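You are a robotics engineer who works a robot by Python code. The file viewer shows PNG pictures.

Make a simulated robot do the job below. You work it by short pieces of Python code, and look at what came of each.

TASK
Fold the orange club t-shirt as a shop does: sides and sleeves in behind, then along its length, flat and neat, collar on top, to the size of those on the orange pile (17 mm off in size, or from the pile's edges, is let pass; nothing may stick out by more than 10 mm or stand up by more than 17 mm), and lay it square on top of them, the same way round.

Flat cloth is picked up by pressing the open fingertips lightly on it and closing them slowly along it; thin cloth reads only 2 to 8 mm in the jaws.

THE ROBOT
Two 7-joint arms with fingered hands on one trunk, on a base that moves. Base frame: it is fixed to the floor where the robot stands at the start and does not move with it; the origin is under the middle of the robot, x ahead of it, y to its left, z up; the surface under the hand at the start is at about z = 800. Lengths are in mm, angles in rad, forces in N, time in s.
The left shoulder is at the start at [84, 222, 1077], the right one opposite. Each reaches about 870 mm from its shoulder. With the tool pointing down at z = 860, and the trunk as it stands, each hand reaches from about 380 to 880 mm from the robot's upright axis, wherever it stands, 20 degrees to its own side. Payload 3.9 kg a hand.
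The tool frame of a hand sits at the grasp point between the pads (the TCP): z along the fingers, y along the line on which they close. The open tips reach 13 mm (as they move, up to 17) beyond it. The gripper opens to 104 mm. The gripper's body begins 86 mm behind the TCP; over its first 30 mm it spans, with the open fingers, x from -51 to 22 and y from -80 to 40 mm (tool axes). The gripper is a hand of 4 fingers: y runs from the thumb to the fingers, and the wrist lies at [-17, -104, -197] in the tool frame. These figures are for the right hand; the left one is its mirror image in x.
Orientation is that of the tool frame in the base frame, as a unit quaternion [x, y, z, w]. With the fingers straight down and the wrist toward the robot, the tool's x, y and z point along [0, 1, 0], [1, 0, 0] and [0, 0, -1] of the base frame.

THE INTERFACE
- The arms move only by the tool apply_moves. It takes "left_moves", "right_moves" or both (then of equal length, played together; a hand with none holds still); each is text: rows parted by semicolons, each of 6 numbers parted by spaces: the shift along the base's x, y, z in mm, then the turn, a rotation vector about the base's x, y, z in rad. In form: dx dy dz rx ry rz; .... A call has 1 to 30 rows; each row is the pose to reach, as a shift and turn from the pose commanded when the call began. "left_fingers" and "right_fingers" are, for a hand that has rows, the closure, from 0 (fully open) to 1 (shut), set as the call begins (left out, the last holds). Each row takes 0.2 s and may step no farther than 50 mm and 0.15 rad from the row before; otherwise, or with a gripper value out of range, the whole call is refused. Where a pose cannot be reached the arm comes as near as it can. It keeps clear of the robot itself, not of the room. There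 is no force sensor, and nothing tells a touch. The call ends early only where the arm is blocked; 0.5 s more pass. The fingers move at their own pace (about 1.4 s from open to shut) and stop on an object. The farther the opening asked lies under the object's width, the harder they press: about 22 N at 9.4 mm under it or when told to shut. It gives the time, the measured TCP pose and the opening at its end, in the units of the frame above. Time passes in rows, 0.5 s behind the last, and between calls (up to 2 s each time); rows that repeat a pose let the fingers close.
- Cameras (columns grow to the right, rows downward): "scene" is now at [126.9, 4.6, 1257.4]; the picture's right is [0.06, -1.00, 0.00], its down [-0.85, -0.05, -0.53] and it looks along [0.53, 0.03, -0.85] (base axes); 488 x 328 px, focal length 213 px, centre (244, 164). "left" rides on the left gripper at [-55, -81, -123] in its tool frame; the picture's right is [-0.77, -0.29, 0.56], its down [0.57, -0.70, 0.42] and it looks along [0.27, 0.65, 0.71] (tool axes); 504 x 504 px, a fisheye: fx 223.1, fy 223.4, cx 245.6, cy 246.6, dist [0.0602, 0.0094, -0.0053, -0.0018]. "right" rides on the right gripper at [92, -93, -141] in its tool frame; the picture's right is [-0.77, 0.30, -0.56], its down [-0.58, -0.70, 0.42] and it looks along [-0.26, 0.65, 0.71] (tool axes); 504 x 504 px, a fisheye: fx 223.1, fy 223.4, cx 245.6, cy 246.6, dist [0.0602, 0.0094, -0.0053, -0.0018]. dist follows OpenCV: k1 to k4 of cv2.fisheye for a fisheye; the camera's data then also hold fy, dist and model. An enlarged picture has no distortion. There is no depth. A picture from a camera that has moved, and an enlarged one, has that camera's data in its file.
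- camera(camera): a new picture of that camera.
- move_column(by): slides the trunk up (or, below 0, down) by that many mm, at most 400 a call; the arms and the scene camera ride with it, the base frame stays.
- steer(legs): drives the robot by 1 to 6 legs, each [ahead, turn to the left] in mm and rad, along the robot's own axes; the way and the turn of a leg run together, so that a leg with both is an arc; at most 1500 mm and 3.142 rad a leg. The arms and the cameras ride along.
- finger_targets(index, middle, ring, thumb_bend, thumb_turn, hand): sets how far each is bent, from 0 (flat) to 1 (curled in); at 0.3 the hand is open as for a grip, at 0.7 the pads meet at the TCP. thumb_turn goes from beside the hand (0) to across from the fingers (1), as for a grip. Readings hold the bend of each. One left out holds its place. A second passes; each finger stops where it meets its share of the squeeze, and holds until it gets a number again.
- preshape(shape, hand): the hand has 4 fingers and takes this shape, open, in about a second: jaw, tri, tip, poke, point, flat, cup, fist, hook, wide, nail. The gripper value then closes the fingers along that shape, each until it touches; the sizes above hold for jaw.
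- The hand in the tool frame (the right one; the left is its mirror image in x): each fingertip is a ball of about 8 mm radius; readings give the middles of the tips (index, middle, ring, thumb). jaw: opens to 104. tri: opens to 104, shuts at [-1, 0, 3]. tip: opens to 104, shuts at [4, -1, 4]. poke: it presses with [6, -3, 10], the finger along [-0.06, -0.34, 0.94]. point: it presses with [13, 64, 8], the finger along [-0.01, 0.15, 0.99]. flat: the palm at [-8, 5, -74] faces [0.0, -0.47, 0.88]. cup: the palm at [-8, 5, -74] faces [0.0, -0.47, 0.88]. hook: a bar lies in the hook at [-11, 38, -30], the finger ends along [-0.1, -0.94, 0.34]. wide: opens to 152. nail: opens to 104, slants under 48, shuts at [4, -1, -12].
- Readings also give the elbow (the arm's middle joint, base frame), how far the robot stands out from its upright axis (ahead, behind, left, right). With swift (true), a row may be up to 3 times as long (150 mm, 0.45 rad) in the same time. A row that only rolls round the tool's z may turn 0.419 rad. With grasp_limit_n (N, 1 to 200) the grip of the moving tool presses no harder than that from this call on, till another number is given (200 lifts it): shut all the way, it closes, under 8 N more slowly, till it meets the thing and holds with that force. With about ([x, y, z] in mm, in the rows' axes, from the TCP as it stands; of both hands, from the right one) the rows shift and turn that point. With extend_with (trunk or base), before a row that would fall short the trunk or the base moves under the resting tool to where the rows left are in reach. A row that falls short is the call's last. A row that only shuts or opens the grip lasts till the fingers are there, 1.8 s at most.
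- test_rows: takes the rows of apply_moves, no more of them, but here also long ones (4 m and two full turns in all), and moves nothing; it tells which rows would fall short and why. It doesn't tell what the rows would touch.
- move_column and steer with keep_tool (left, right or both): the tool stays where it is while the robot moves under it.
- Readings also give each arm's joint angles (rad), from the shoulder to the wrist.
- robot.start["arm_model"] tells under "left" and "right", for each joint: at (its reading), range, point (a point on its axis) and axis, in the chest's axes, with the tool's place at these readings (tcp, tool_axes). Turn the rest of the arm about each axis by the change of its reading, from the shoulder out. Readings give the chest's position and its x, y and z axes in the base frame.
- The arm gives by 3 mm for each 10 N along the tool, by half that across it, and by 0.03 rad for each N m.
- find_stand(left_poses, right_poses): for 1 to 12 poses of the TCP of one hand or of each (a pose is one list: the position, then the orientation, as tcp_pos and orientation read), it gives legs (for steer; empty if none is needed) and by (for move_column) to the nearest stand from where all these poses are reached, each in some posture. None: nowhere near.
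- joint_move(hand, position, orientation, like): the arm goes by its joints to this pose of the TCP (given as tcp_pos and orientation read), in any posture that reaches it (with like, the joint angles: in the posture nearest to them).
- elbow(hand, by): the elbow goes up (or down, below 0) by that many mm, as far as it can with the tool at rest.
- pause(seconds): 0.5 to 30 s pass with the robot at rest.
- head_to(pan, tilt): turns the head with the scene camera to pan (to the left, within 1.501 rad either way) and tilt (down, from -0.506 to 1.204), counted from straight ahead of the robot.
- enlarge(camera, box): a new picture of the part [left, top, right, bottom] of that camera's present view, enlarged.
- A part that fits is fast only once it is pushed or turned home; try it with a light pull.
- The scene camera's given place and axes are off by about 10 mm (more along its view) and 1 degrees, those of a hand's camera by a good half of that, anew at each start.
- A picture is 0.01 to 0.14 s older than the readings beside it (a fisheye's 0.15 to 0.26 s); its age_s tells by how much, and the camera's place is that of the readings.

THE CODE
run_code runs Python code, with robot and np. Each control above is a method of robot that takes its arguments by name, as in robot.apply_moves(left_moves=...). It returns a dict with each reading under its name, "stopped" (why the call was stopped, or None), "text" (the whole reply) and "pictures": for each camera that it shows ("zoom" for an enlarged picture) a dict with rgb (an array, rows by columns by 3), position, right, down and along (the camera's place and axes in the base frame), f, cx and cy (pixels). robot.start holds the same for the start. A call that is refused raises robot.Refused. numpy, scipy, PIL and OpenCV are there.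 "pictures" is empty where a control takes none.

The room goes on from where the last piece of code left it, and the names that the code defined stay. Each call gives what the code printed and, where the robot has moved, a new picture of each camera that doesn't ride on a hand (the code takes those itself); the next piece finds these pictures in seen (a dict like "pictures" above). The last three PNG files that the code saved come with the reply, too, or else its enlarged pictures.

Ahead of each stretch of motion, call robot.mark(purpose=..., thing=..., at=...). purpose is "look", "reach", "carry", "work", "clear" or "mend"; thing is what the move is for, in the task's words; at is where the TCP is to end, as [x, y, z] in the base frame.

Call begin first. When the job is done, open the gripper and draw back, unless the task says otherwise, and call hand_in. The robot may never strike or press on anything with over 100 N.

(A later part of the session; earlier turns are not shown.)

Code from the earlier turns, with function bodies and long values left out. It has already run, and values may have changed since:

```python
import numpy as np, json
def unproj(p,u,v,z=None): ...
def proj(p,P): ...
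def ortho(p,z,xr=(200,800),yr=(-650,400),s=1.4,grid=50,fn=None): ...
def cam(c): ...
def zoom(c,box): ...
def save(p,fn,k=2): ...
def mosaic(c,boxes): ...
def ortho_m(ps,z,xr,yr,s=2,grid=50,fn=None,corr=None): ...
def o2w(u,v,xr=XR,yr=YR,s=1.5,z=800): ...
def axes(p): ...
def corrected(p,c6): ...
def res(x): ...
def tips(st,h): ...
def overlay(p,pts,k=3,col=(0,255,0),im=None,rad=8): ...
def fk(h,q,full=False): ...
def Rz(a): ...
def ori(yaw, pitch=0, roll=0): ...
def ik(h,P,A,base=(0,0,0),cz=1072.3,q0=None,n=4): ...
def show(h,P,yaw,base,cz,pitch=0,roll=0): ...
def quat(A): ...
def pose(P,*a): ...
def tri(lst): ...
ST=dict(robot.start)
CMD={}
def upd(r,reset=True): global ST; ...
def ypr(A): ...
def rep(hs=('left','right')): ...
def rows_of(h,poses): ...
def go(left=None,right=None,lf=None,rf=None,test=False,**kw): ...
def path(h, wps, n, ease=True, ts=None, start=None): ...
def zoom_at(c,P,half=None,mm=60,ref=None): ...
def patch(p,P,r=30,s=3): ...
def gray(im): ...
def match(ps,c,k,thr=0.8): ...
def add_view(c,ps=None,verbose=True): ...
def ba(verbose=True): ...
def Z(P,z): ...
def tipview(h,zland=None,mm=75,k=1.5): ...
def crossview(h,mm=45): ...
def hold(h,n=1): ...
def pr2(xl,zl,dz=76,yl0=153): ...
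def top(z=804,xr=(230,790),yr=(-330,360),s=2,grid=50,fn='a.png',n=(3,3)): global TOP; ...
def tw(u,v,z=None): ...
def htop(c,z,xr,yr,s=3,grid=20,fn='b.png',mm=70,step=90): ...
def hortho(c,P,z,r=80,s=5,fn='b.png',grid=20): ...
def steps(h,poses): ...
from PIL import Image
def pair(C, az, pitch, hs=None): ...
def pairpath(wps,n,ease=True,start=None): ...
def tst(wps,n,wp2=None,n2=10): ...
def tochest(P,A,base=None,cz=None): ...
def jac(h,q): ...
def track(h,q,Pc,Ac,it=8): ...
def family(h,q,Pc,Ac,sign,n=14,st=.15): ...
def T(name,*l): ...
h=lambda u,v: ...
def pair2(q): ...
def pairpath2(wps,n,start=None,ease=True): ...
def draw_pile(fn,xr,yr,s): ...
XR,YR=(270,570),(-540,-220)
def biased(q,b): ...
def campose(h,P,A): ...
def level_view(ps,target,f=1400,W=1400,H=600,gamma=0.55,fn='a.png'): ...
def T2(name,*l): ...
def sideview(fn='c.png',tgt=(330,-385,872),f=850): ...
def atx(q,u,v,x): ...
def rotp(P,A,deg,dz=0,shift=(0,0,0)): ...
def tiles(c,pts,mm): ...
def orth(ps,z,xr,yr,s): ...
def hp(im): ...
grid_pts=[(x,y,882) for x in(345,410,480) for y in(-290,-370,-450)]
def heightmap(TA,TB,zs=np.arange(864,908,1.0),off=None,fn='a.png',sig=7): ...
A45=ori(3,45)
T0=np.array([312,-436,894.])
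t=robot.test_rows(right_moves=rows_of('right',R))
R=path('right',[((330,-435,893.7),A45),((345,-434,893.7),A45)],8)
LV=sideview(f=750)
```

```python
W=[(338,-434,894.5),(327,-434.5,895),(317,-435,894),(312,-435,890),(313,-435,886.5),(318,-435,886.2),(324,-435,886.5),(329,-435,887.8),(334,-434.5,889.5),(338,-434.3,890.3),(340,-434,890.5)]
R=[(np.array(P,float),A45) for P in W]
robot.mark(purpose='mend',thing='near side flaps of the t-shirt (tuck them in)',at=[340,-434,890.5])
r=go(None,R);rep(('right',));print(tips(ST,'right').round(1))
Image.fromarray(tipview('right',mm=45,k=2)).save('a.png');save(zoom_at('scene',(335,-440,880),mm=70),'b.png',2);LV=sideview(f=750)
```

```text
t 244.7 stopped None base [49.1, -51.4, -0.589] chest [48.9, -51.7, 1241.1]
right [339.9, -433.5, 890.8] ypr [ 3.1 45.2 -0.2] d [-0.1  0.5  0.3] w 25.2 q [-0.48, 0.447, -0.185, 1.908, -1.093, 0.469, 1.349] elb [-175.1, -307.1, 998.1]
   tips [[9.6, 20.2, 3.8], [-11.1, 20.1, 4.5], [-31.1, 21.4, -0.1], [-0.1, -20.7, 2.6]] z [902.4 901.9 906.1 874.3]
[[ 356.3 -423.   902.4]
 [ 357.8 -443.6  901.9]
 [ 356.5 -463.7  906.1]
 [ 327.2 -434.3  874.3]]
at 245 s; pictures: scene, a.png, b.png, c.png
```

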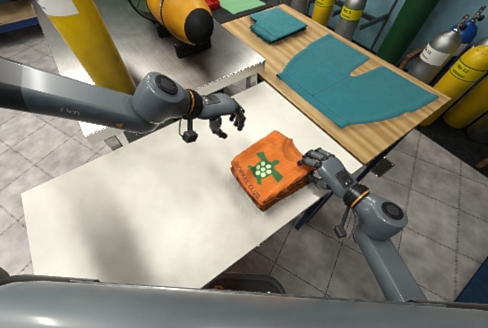

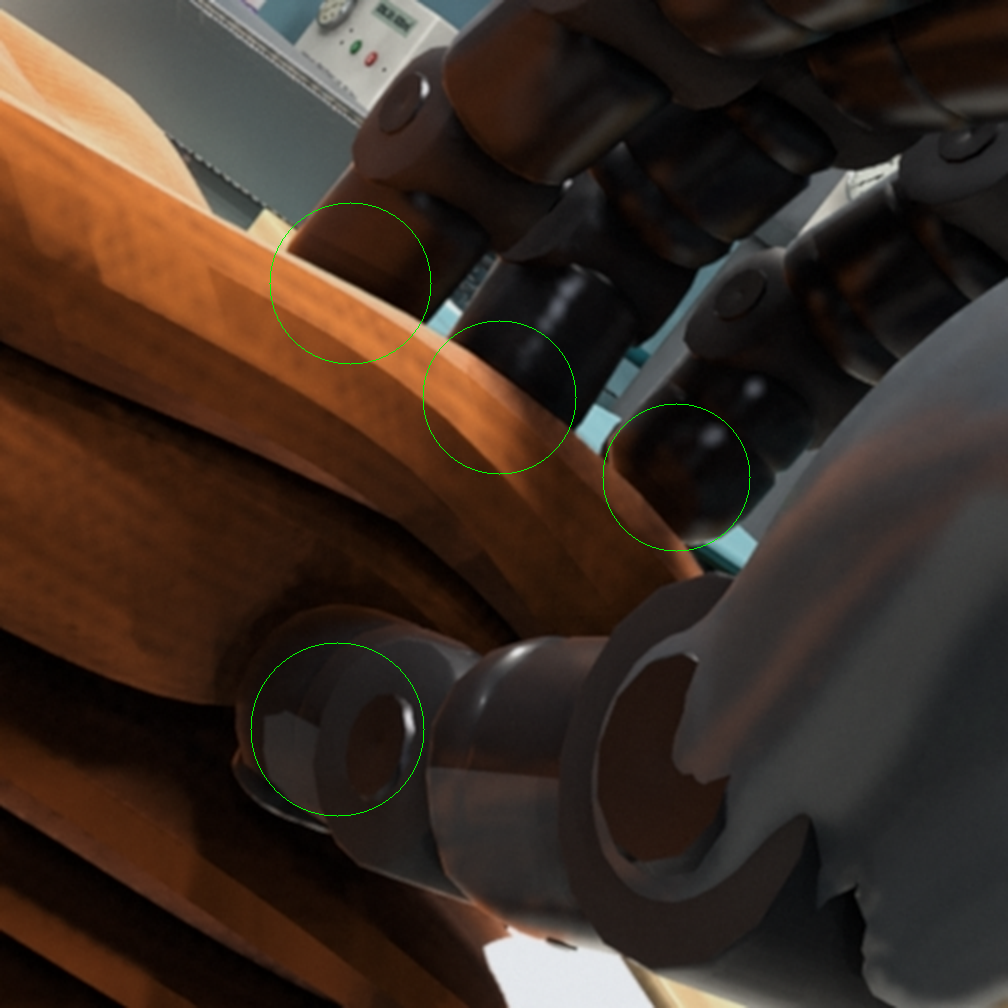

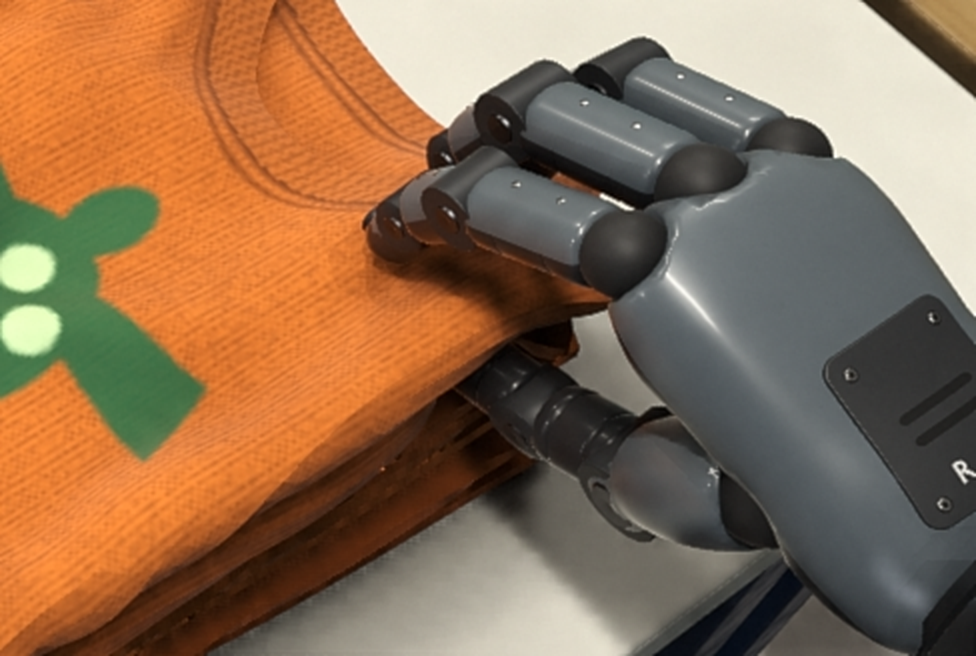

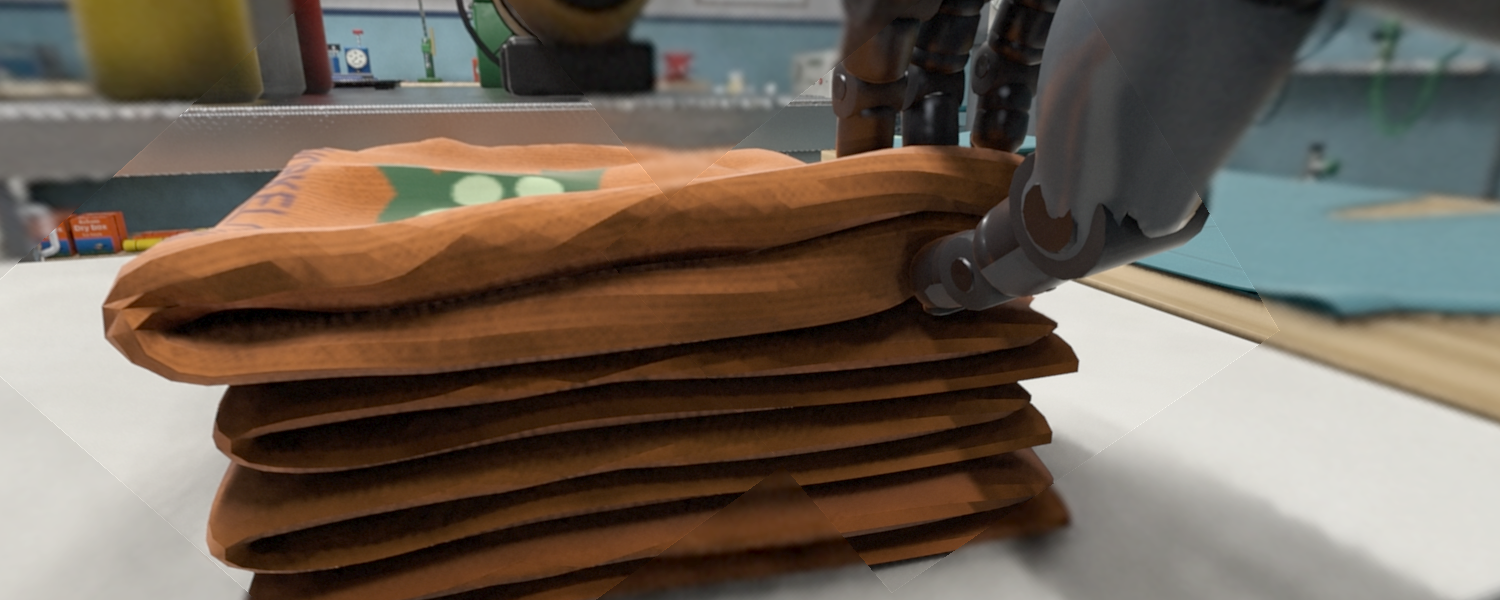

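```python
W=[(343,-434,892),(346,-434,894),(345,-434,894.5),(338,-434,893.5),(328,-434.5,893),(318,-435,893.5),(312,-435,896),(311,-435,899)]
R=[(np.array(P,float),A45) for P in W]
r=go(None,R);rep(('right',));print(tips(ST,'right').round(1))
Image.fromarray(tipview('right',mm=45,k=2)).save('a.png');top(z=880,xr=XR,yr=YR,s=3,grid=20,fn='b.png');draw_pile('b.png',XR,YR,3);LV=sideview(f=850)
```

```text
t 246.5 stopped None base [49.1, -51.4, -0.589] chest [48.9, -51.6, 1241.1]
right [310.7, -434.0, 899.5] ypr [ 3.2 45.2 -0.1] d [-0.3  1.   0.5] w 25.2 q [-0.571, 0.464, -0.138, 1.969, -1.058, 0.51, 1.326] elb [-197.1, -295.9, 1011.9]
   tips [[9.6, 20.2, 3.8], [-11.1, 20.1, 4.5], [-31.1, 21.4, -0.1], [-0.1, -20.7, 2.6]] z [911.2 910.6 914.8 883. ]
[[ 327.1 -423.5  911.2]
 [ 328.6 -444.1  910.6]
 [ 327.4 -464.2  914.8]
 [ 298.  -434.8  883. ]]
at 247 s; pictures: scene, a.png, b.png, c.png
```

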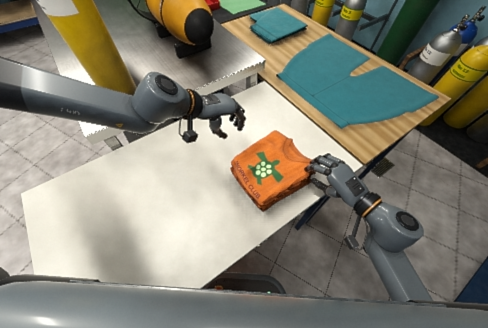

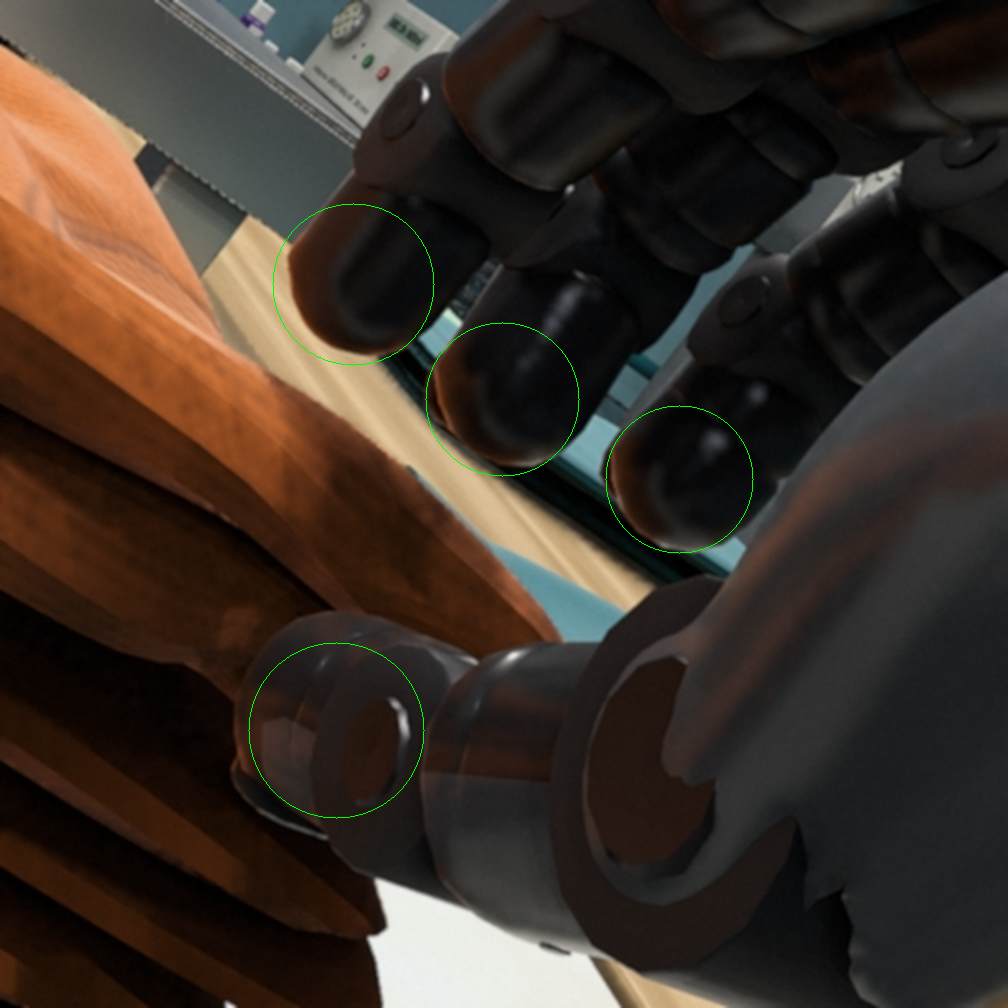

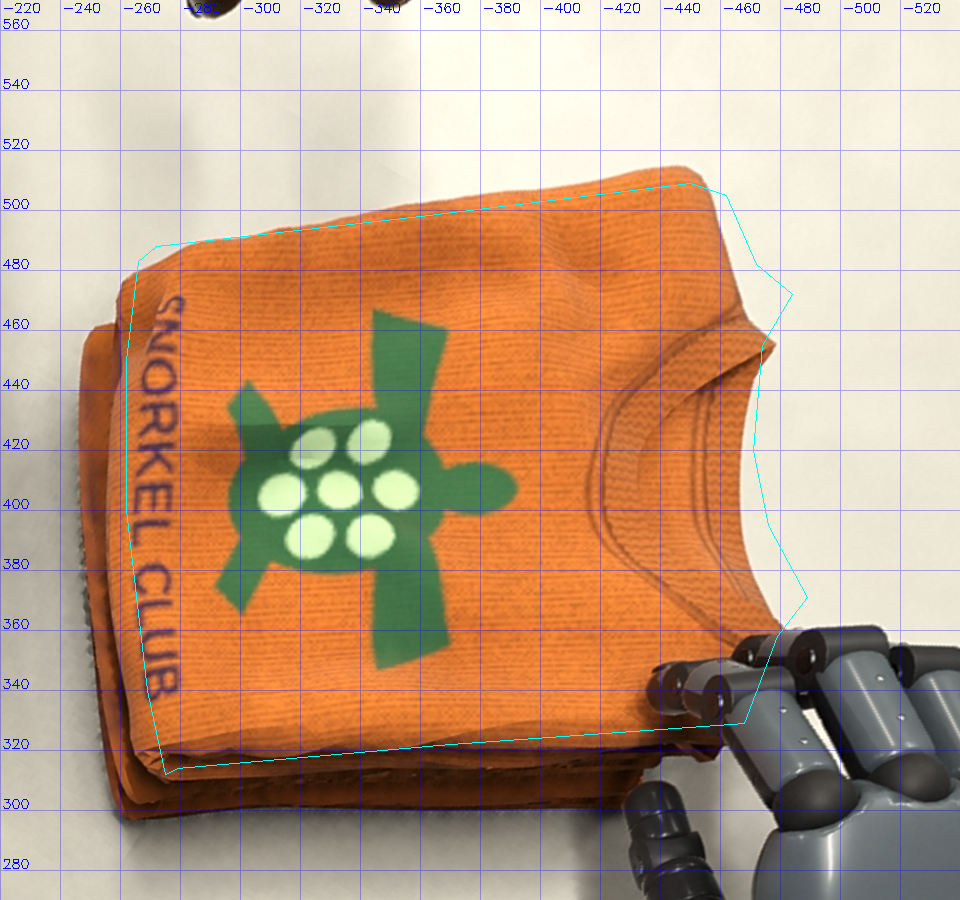

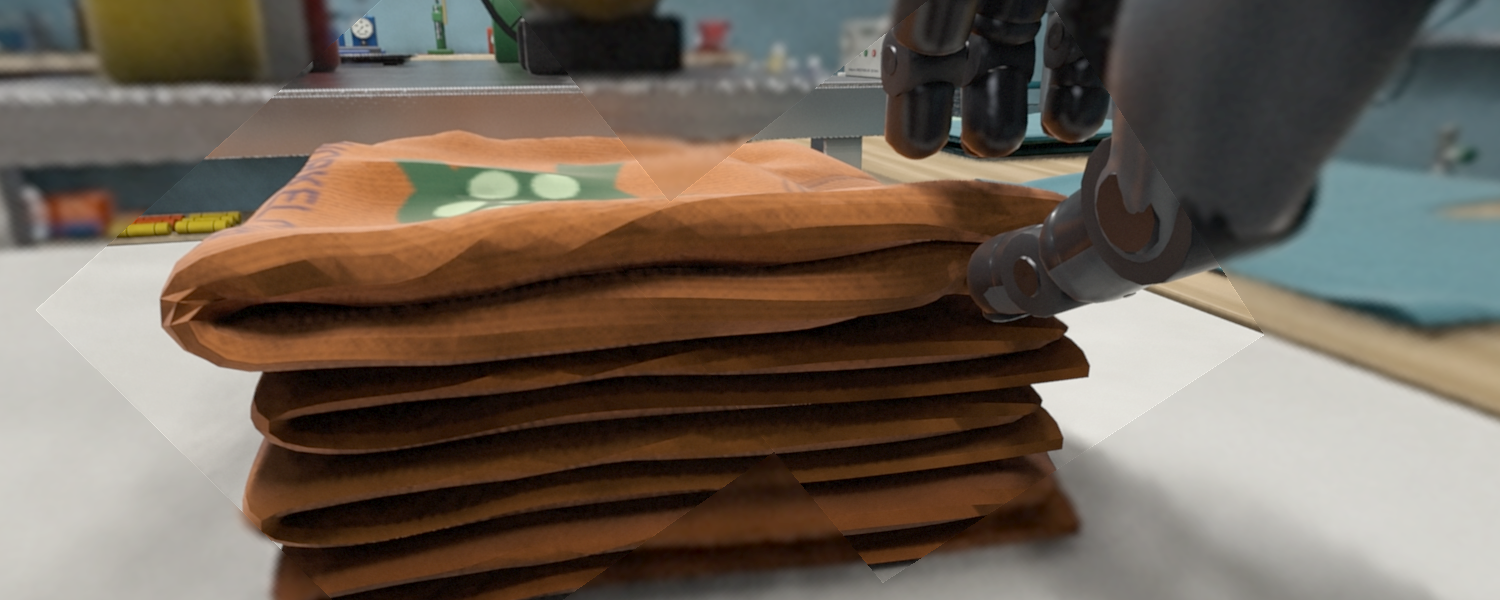

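```python
for nm,uv,x in (('seam',(950,240),326),('hem bottom',(940,297),330),('chest top',(950,181),333),('chest apex',(990,225),320)):
    print(nm,atx(LV,*uv,x).round(1))
b=(49,-51.4,-33.7)
for yaw in(-86,-110,-130):
    A=ori(yaw,-10,0);off=np.array([[-12,58.5,2.5],[11,60,4],[35,60,0.5],[0,-60,1]])@A.T
    P=np.array([378,-418,884])-off[0];print(yaw,(P+off).round().tolist());show('left',P.round(),yaw,b,1241,-10)
```

```text
seam [ 326.  -433.8  885.4]
hem bottom [ 330.  -434.1  869.7]
chest top [ 333.  -436.1  898.6]
chest apex [ 320.  -440.9  890. ]
-86 [[378.0, -418.0, 884.0], [401.0, -418.0, 882.0], [425.0, -417.0, 886.0], [382.0, -301.0, 906.0]]
left [ 386. -360.  897.] yaw -86 pitch -10 base (49, -51.4, -33.7) 1241 err 0.0 mg 0.53 [ 0.72  0.5  -1.09  1.98  0.66 -1.32  0.5 ] elb [ 284.  313. -184.] wr [ 423.   -5. -132.]
-110 [[378.0, -418.0, 884.0], [399.0, -427.0, 882.0], [422.0, -436.0, 886.0], [429.0, -313.0, 906.0]]
left [ 409. -368.  897.] yaw -110 pitch -10 base (49, -51.4, -33.7) 1241 err 0.0 mg 0.66 [ 0.78  0.49 -1.01  1.86  0.95 -1.27 -0.05] elb [ 298.  308. -171.] wr [ 475.    7. -132.]
-130 [[378.0, -418.0, 884.0], [395.0, -434.0, 882.0], [413.0, -450.0, 886.0], [462.0, -337.0, 906.0]]
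left [ 424. -382.  897.] yaw -130 pitch -10 base (49, -51.4, -33.7) 1241 err 0.0 mg 0.73 [ 0.9   0.46 -1.01  1.69  1.22 -1.28 -0.48] elb [ 322.  291. -147.] wr [ 520.   -1. -132.]
at 247 s; pictures: none, as the robot has not moved
```

```python
R=path('right',[((316,-441,901.5),A45),((339,-442,901.5),A45)],7)
robot.mark(purpose='mend',thing='near side flaps of the t-shirt (tuck them in)',at=[342,-442,892])
r=go(None,R)
R=[(np.array(P,float),A45) for P in((339,-442,900.5),(339.5,-442,899),(340,-442,898),(340,-442,898),(340,-442,898),(341,-442,895),(342,-442,892.5))]
r=go(None,R,rf=1,grasp_limit_n=8);rep(('right',));print(tips(ST,'right').round(1))
Image.fromarray(tipview('right',mm=45,k=2)).save('a.png');top(z=880,xr=XR,yr=YR,s=3,grid=20,fn='b.png');draw_pile('b.png',XR,YR,3);LV=sideview(f=750)
```

```text
t 250.3 stopped None base [49.1, -51.4, -0.589] chest [48.8, -51.6, 1241.1]
right [341.9, -441.1, 893.1] ypr [ 3.1 45.2  0. ] d [-0.1  0.9  0.6] w 0.0 q [-0.461, 0.469, -0.183, 1.897, -1.07, 0.464, 1.353] elb [-173.8, -316.2, 998.9]
   tips [[7.1, 3.2, 3.3], [-11.1, 3.9, 4.3], [-29.3, 1.8, 0.5], [-1.2, -12.9, 5.1]] z [893.  892.8 894.  880.4]
[[ 346.1 -433.8  893. ]
 [ 348.3 -451.9  892.8]
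 [ 345.1 -470.3  894. ]
 [ 336.5 -442.6  880.4]]
at 251 s; pictures: scene, a.png, b.png, c.png
```

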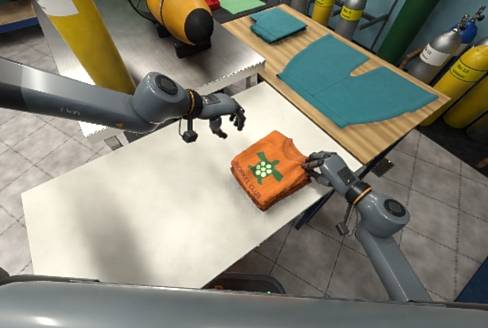

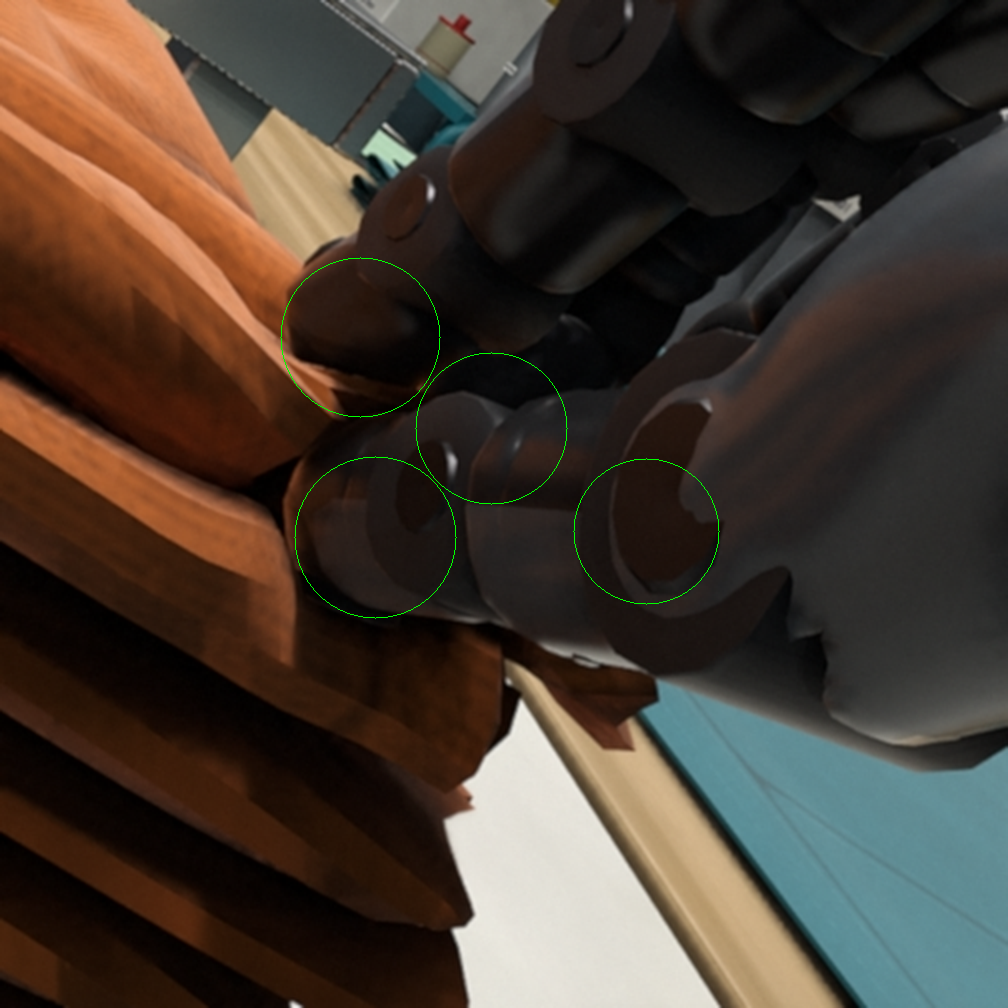

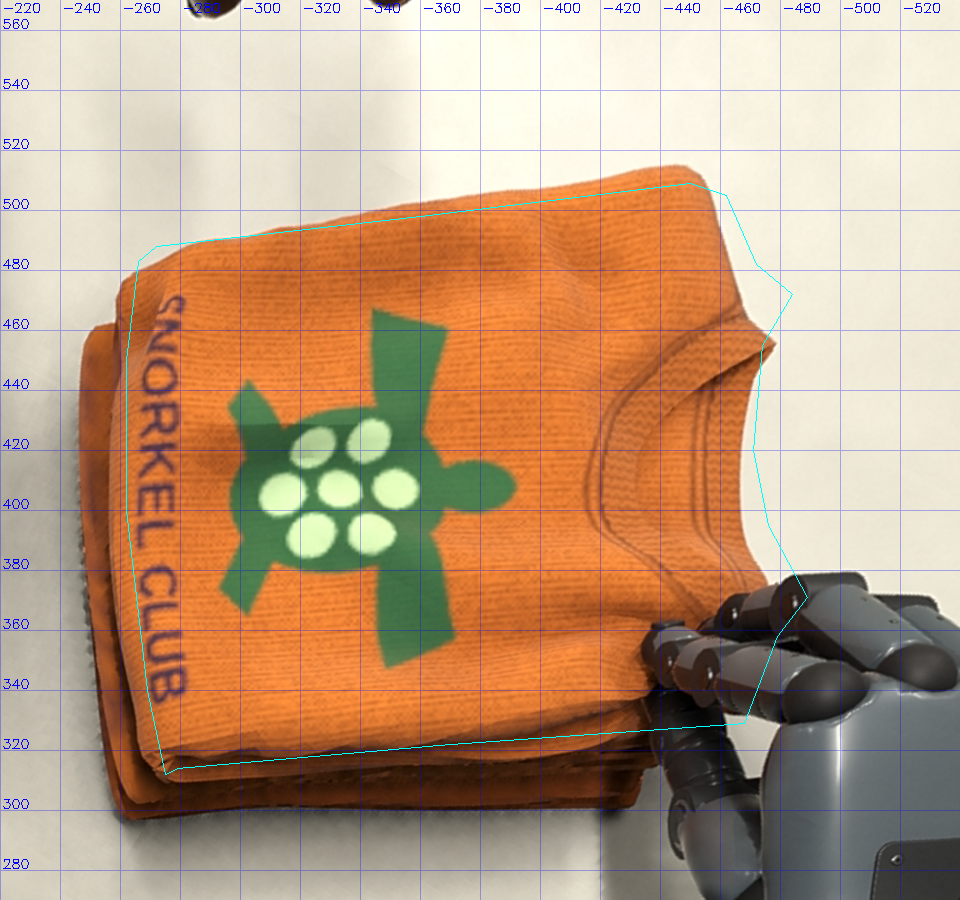

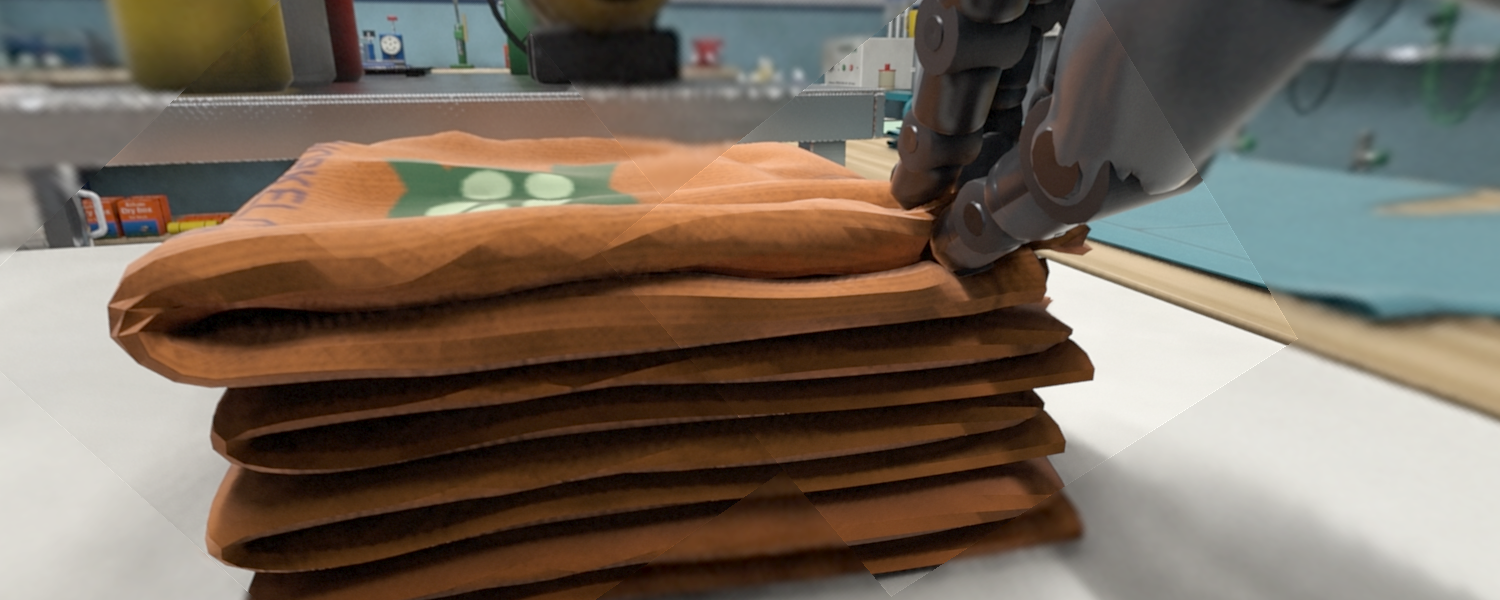

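```python
AI=ori(-90,-10,3);off=np.array([[-12,58.5,2.5],[11,60,4],[35,60,0.5],[0,-60,1]])@AI.T
I0=np.array([374,-411,883.5])-off[0];print((I0+off).round(1))
if (I0+off)[2,2]<(I0+off)[0,2]+2:
    AI=ori(-90,-10,-3);off=np.array([[-12,58.5,2.5],[11,60,4],[35,60,0.5],[0,-60,1]])@AI.T;I0=np.array([374,-411,883.5])-off[0];print((I0+off).round(1))
L=path('left',[(I0+[25,12,50],ori(-89,-6)),(I0+[2,1,22],AI),(I0+[1,0,3],AI),(I0+[8,0,0],AI),(I0+[24,0,0],AI)],20)
print(steps('left',L))
t=robot.test_rows(left_moves=rows_of('left',L));print(t['text'][:200])
if 'every row' in t['text']:
    robot.mark(purpose='mend',thing='chest of the t-shirt (smooth the tuck flat)',at=[float(v) for v in L[-1][0]])
    r=go(L,None,lf=0);rep();print(tips(ST,'left').round(1))
    save(zoom_at('scene',(400,-410,880),mm=110),'a.png',2);save(zoom_at('left',(370,-420,880),mm=90),'b.png',2);LV=sideview(f=750)
```

```text
[[ 374.  -411.   883.5]
 [ 397.  -412.4  882.9]
 [ 420.8 -413.3  887.6]
 [ 385.9 -294.7  906.2]]
(np.float64(13.2), 0.03)
every row is in reach
left fingertips at the last pose, as now bent (base frame): [[402.0, -375.0, 888.0], [422.0, -376.0, 889.0], [441.0, -376.0, 893.0], [410.0, -331.0, 898.0]]
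t 255.7 stopped None base [49.1, -51.4, -0.589] chest [48.5, -51.6, 1242.0]
left [410.1, -354.6, 896.6] ypr [-90.   -9.5   2.9] d [ 0.2 -0.7 -0.1] w 94.2 q [2.056, 0.449, -2.447, 1.906, 0.333, -0.164, 1.941] elb [456.1, -78.0, 1387.0]
   tips [[-12.3, 60.3, 2.3], [11.2, 60.3, 4.1], [35.6, 58.5, -0.4], [0.4, -60.9, 1.0]] z [883.7 883.1 889.1 905.7]
right [341.7, -441.1, 893.1] ypr [ 3.1 45.2 -0.2] d [-0.3  0.9  0.6] w 0.0 q [-0.461, 0.457, -0.176, 1.892, -1.086, 0.475, 1.36] elb [-173.1, -313.0, 998.0]
   tips [[7.1, 3.2, 3.3], [-10.4, 2.7, 5.6], [-29.3, 1.8, 0.5], [-1.2, -12.9, 5.1]] z [893.  891.1 894.1 880.4]
[[ 397.9 -413.6  883.7]
 [ 421.5 -413.5  883.1]
 [ 445.6 -412.6  889.1]
 [ 410.5 -294.4  905.7]]
at 259 s; pictures: scene, a.png, b.png, c.png
```

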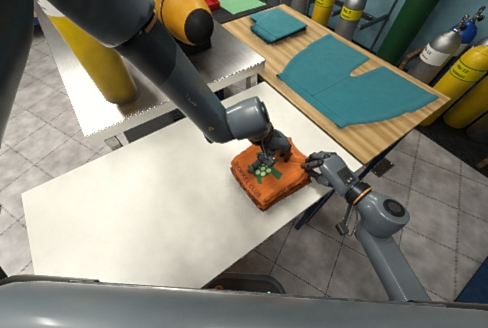

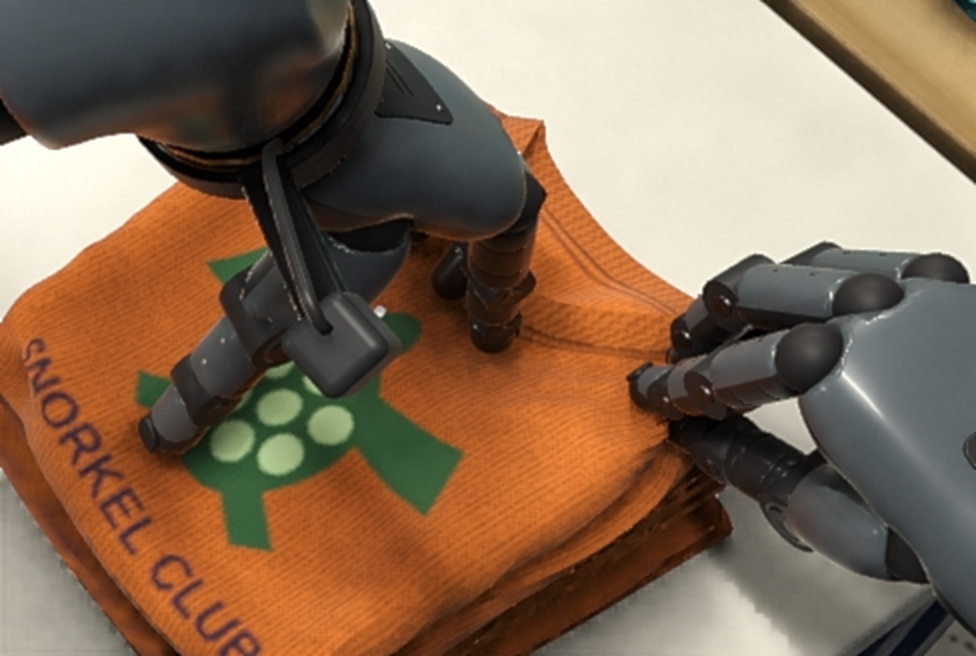

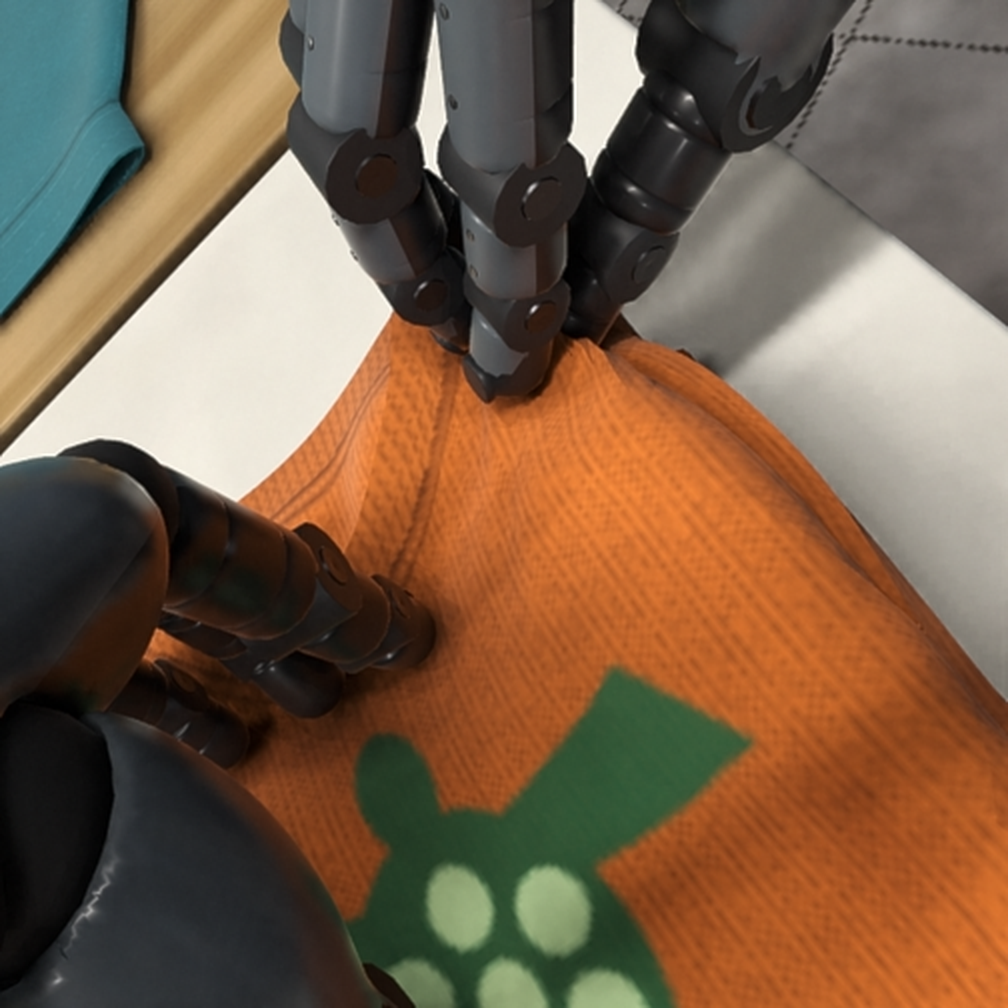

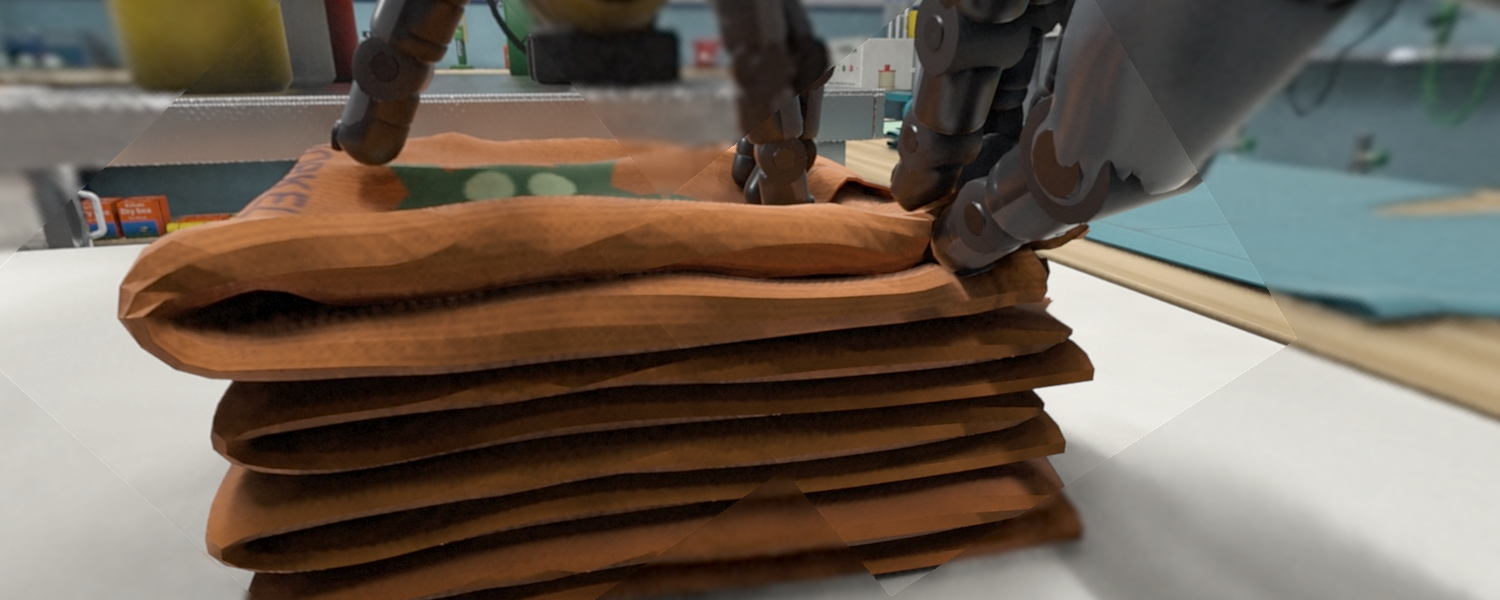

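```python
R=[(np.array(P,float),A45) for P in((341,-442,897),(339,-442,900.5),(332,-442,901),(321,-442,901),(308,-442,902),(296,-442,904))]
robot.mark(purpose='clear',thing='folded orange club t-shirt',at=[270,-442,915])
PLp,ALp=CMD['left']
R+=path('right',[((270,-442,912),A45)],4,start=R[-1]);R+=[R[-1]]*7
L=hold('left',6)+path('left',[(PLp+[0,2,25],ALp),((470,-310,955),ori(-88,2)),((520,-285,978),ori(-86,12))],11)
print(steps('left',L),steps('right',R))
r=go(L,R,rf=0.8);rep()
TS=tiles('scene',grid_pts,45);TL=tiles('left',grid_pts,55)
print(TL[0]['position'].round())
ortho_m(TS,880,XR,YR,3,20,'a.png');draw_pile('a.png',XR,YR,3)
ortho_m(TL,880,XR,YR,3,20,'b.png');draw_pile('b.png',XR,YR,3)
LV=sideview(f=1000);print(LV['position'].round(1))
```

```text
(np.float64(23.6), 0.057) (np.float64(13.0), 0.0)
t 263.2 stopped None base [49.1, -51.4, -0.589] chest [48.7, -51.9, 1242.0]
left [521.0, -285.4, 978.3] ypr [-86.   11.9  -0.1] d [ 1.  -0.4  0.3] w 102.7 q [1.658, 1.265, -2.14, 2.061, -0.105, -0.087, 1.721] elb [516.0, 155.0, 1329.9]
   tips [[-11.6, 55.0, 3.4], [11.2, 60.3, 4.1], [35.6, 58.5, -0.4], [0.1, -60.1, 1.3]] z [986.4 986.8 990.8 964.6]
right [269.9, -441.7, 912.5] ypr [ 3.3 45.3 -0.2] d [-0.1  0.3  0.5] w 20.0 q [-0.686, 0.483, -0.054, 2.033, -1.002, 0.585, 1.299] elb [-222.9, -281.0, 1033.0]
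   tips [[7.7, 18.8, 4.0], [-11.5, 18.8, 3.9], [-31.0, 19.2, -0.2], [-0.2, -19.4, 2.5]] z [923.  923.1 926.3 897. ]
[ 447. -176. 1103.]
[  97.4 -354.5  944.9]
at 263 s; pictures: scene, a.png, b.png, c.png
```

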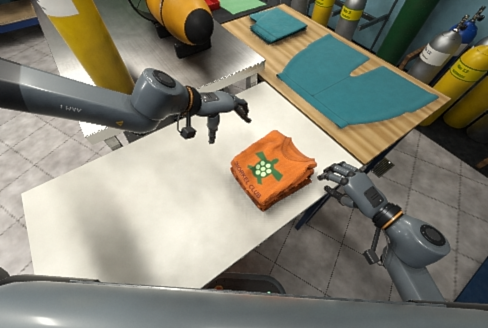

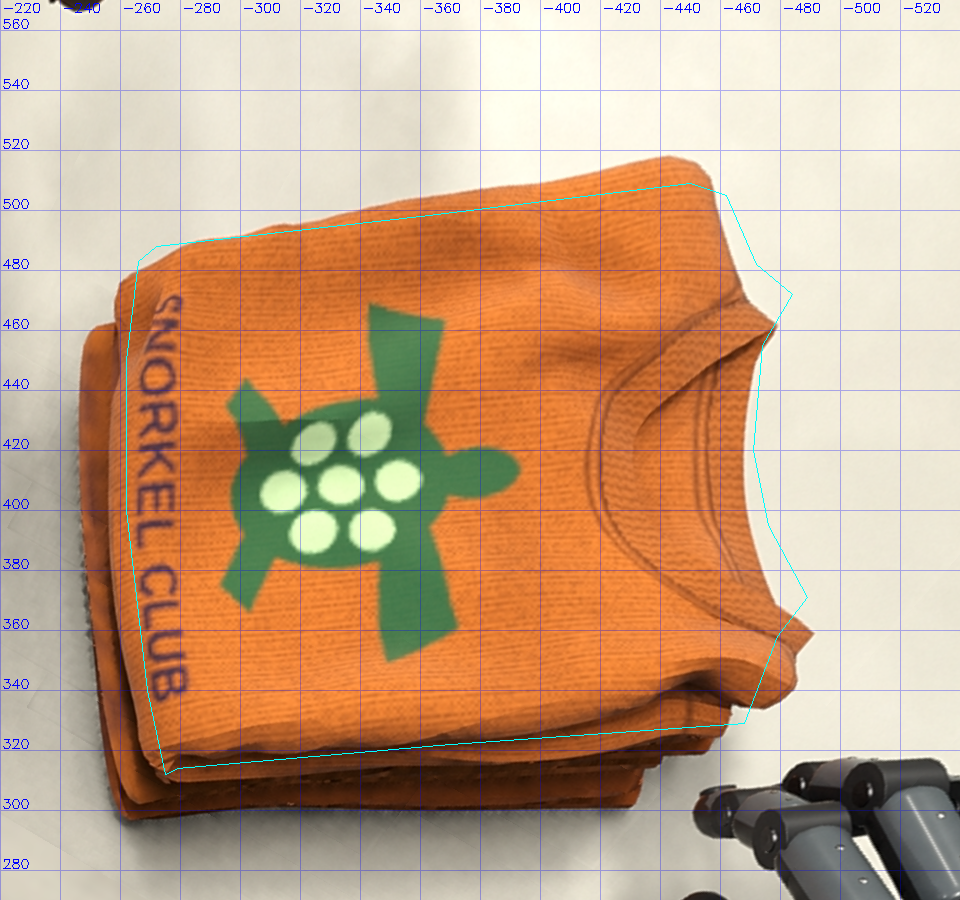

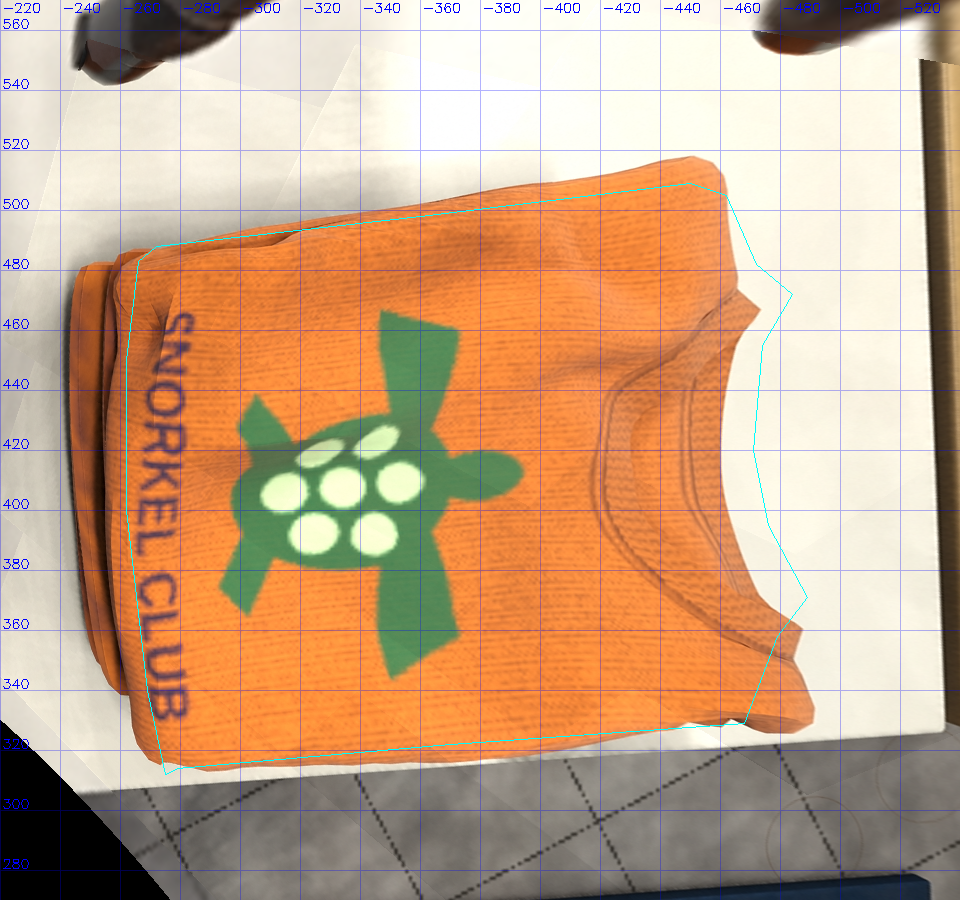

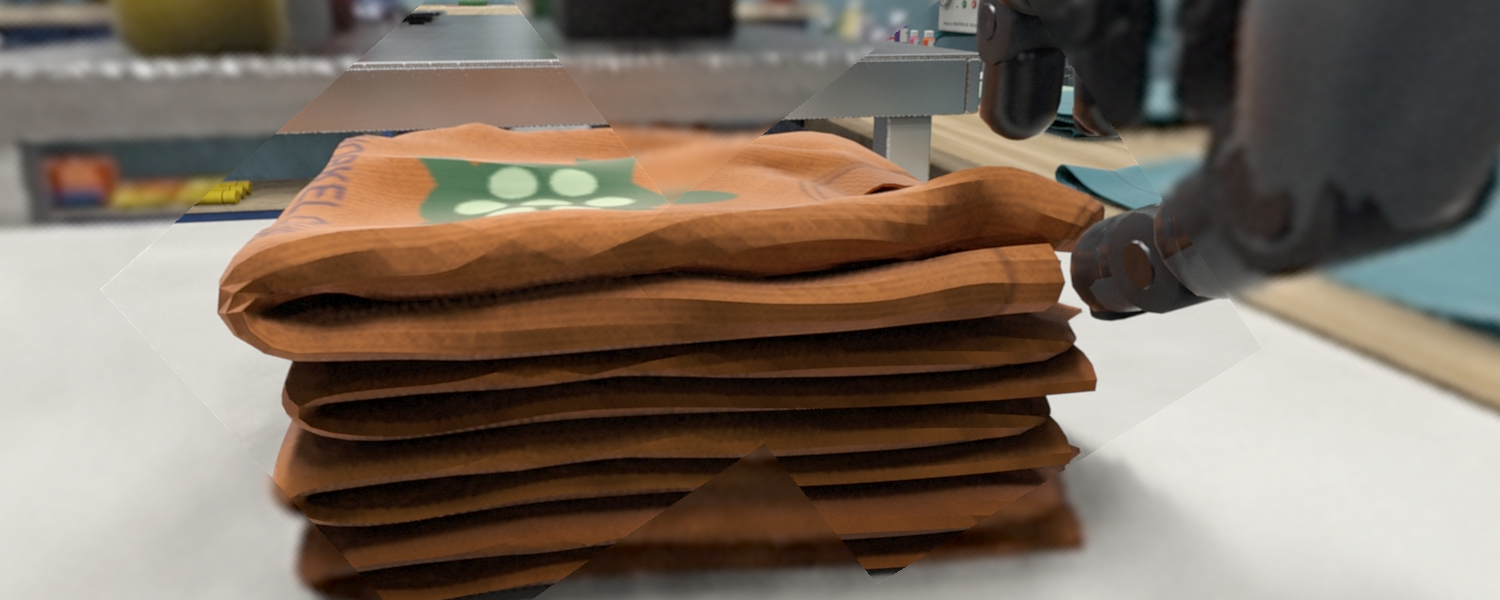

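```python
import inspect
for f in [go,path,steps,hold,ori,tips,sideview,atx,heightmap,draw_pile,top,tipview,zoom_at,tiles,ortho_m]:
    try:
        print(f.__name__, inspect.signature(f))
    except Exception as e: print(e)
rep(['left','right'])
print(XR,YR)
p=cam('scene'); save(p,'s.png',2)
p=cam('right'); save(p,'r.png',2)
p=cam('left'); save(p,'l.png',2)
```

```text
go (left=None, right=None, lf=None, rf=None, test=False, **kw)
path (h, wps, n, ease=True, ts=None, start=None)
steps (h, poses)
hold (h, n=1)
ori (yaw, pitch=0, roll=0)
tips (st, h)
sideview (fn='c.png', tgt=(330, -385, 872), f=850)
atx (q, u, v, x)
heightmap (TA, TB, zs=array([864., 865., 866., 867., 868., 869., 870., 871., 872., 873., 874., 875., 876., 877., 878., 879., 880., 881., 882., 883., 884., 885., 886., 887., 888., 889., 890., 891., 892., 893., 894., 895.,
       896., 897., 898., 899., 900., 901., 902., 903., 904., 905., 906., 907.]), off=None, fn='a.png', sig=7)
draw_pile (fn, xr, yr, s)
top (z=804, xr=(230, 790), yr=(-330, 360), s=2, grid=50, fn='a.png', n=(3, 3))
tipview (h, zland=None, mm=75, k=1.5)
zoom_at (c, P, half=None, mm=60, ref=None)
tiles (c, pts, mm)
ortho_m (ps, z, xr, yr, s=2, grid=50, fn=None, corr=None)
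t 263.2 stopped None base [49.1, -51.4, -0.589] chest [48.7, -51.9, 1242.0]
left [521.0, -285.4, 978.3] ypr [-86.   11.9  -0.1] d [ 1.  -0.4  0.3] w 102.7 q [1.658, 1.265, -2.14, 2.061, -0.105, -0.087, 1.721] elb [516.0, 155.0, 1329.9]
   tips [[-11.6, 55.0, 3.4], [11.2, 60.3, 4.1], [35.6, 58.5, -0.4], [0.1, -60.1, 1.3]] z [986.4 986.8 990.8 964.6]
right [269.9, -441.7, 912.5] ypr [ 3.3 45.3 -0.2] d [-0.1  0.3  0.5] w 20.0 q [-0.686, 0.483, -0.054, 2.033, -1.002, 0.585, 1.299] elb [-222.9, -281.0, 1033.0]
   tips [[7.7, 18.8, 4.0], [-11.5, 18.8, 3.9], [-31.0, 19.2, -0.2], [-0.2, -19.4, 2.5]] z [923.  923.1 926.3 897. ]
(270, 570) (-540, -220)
at 263 s; pictures: s.png, r.png, l.png
```

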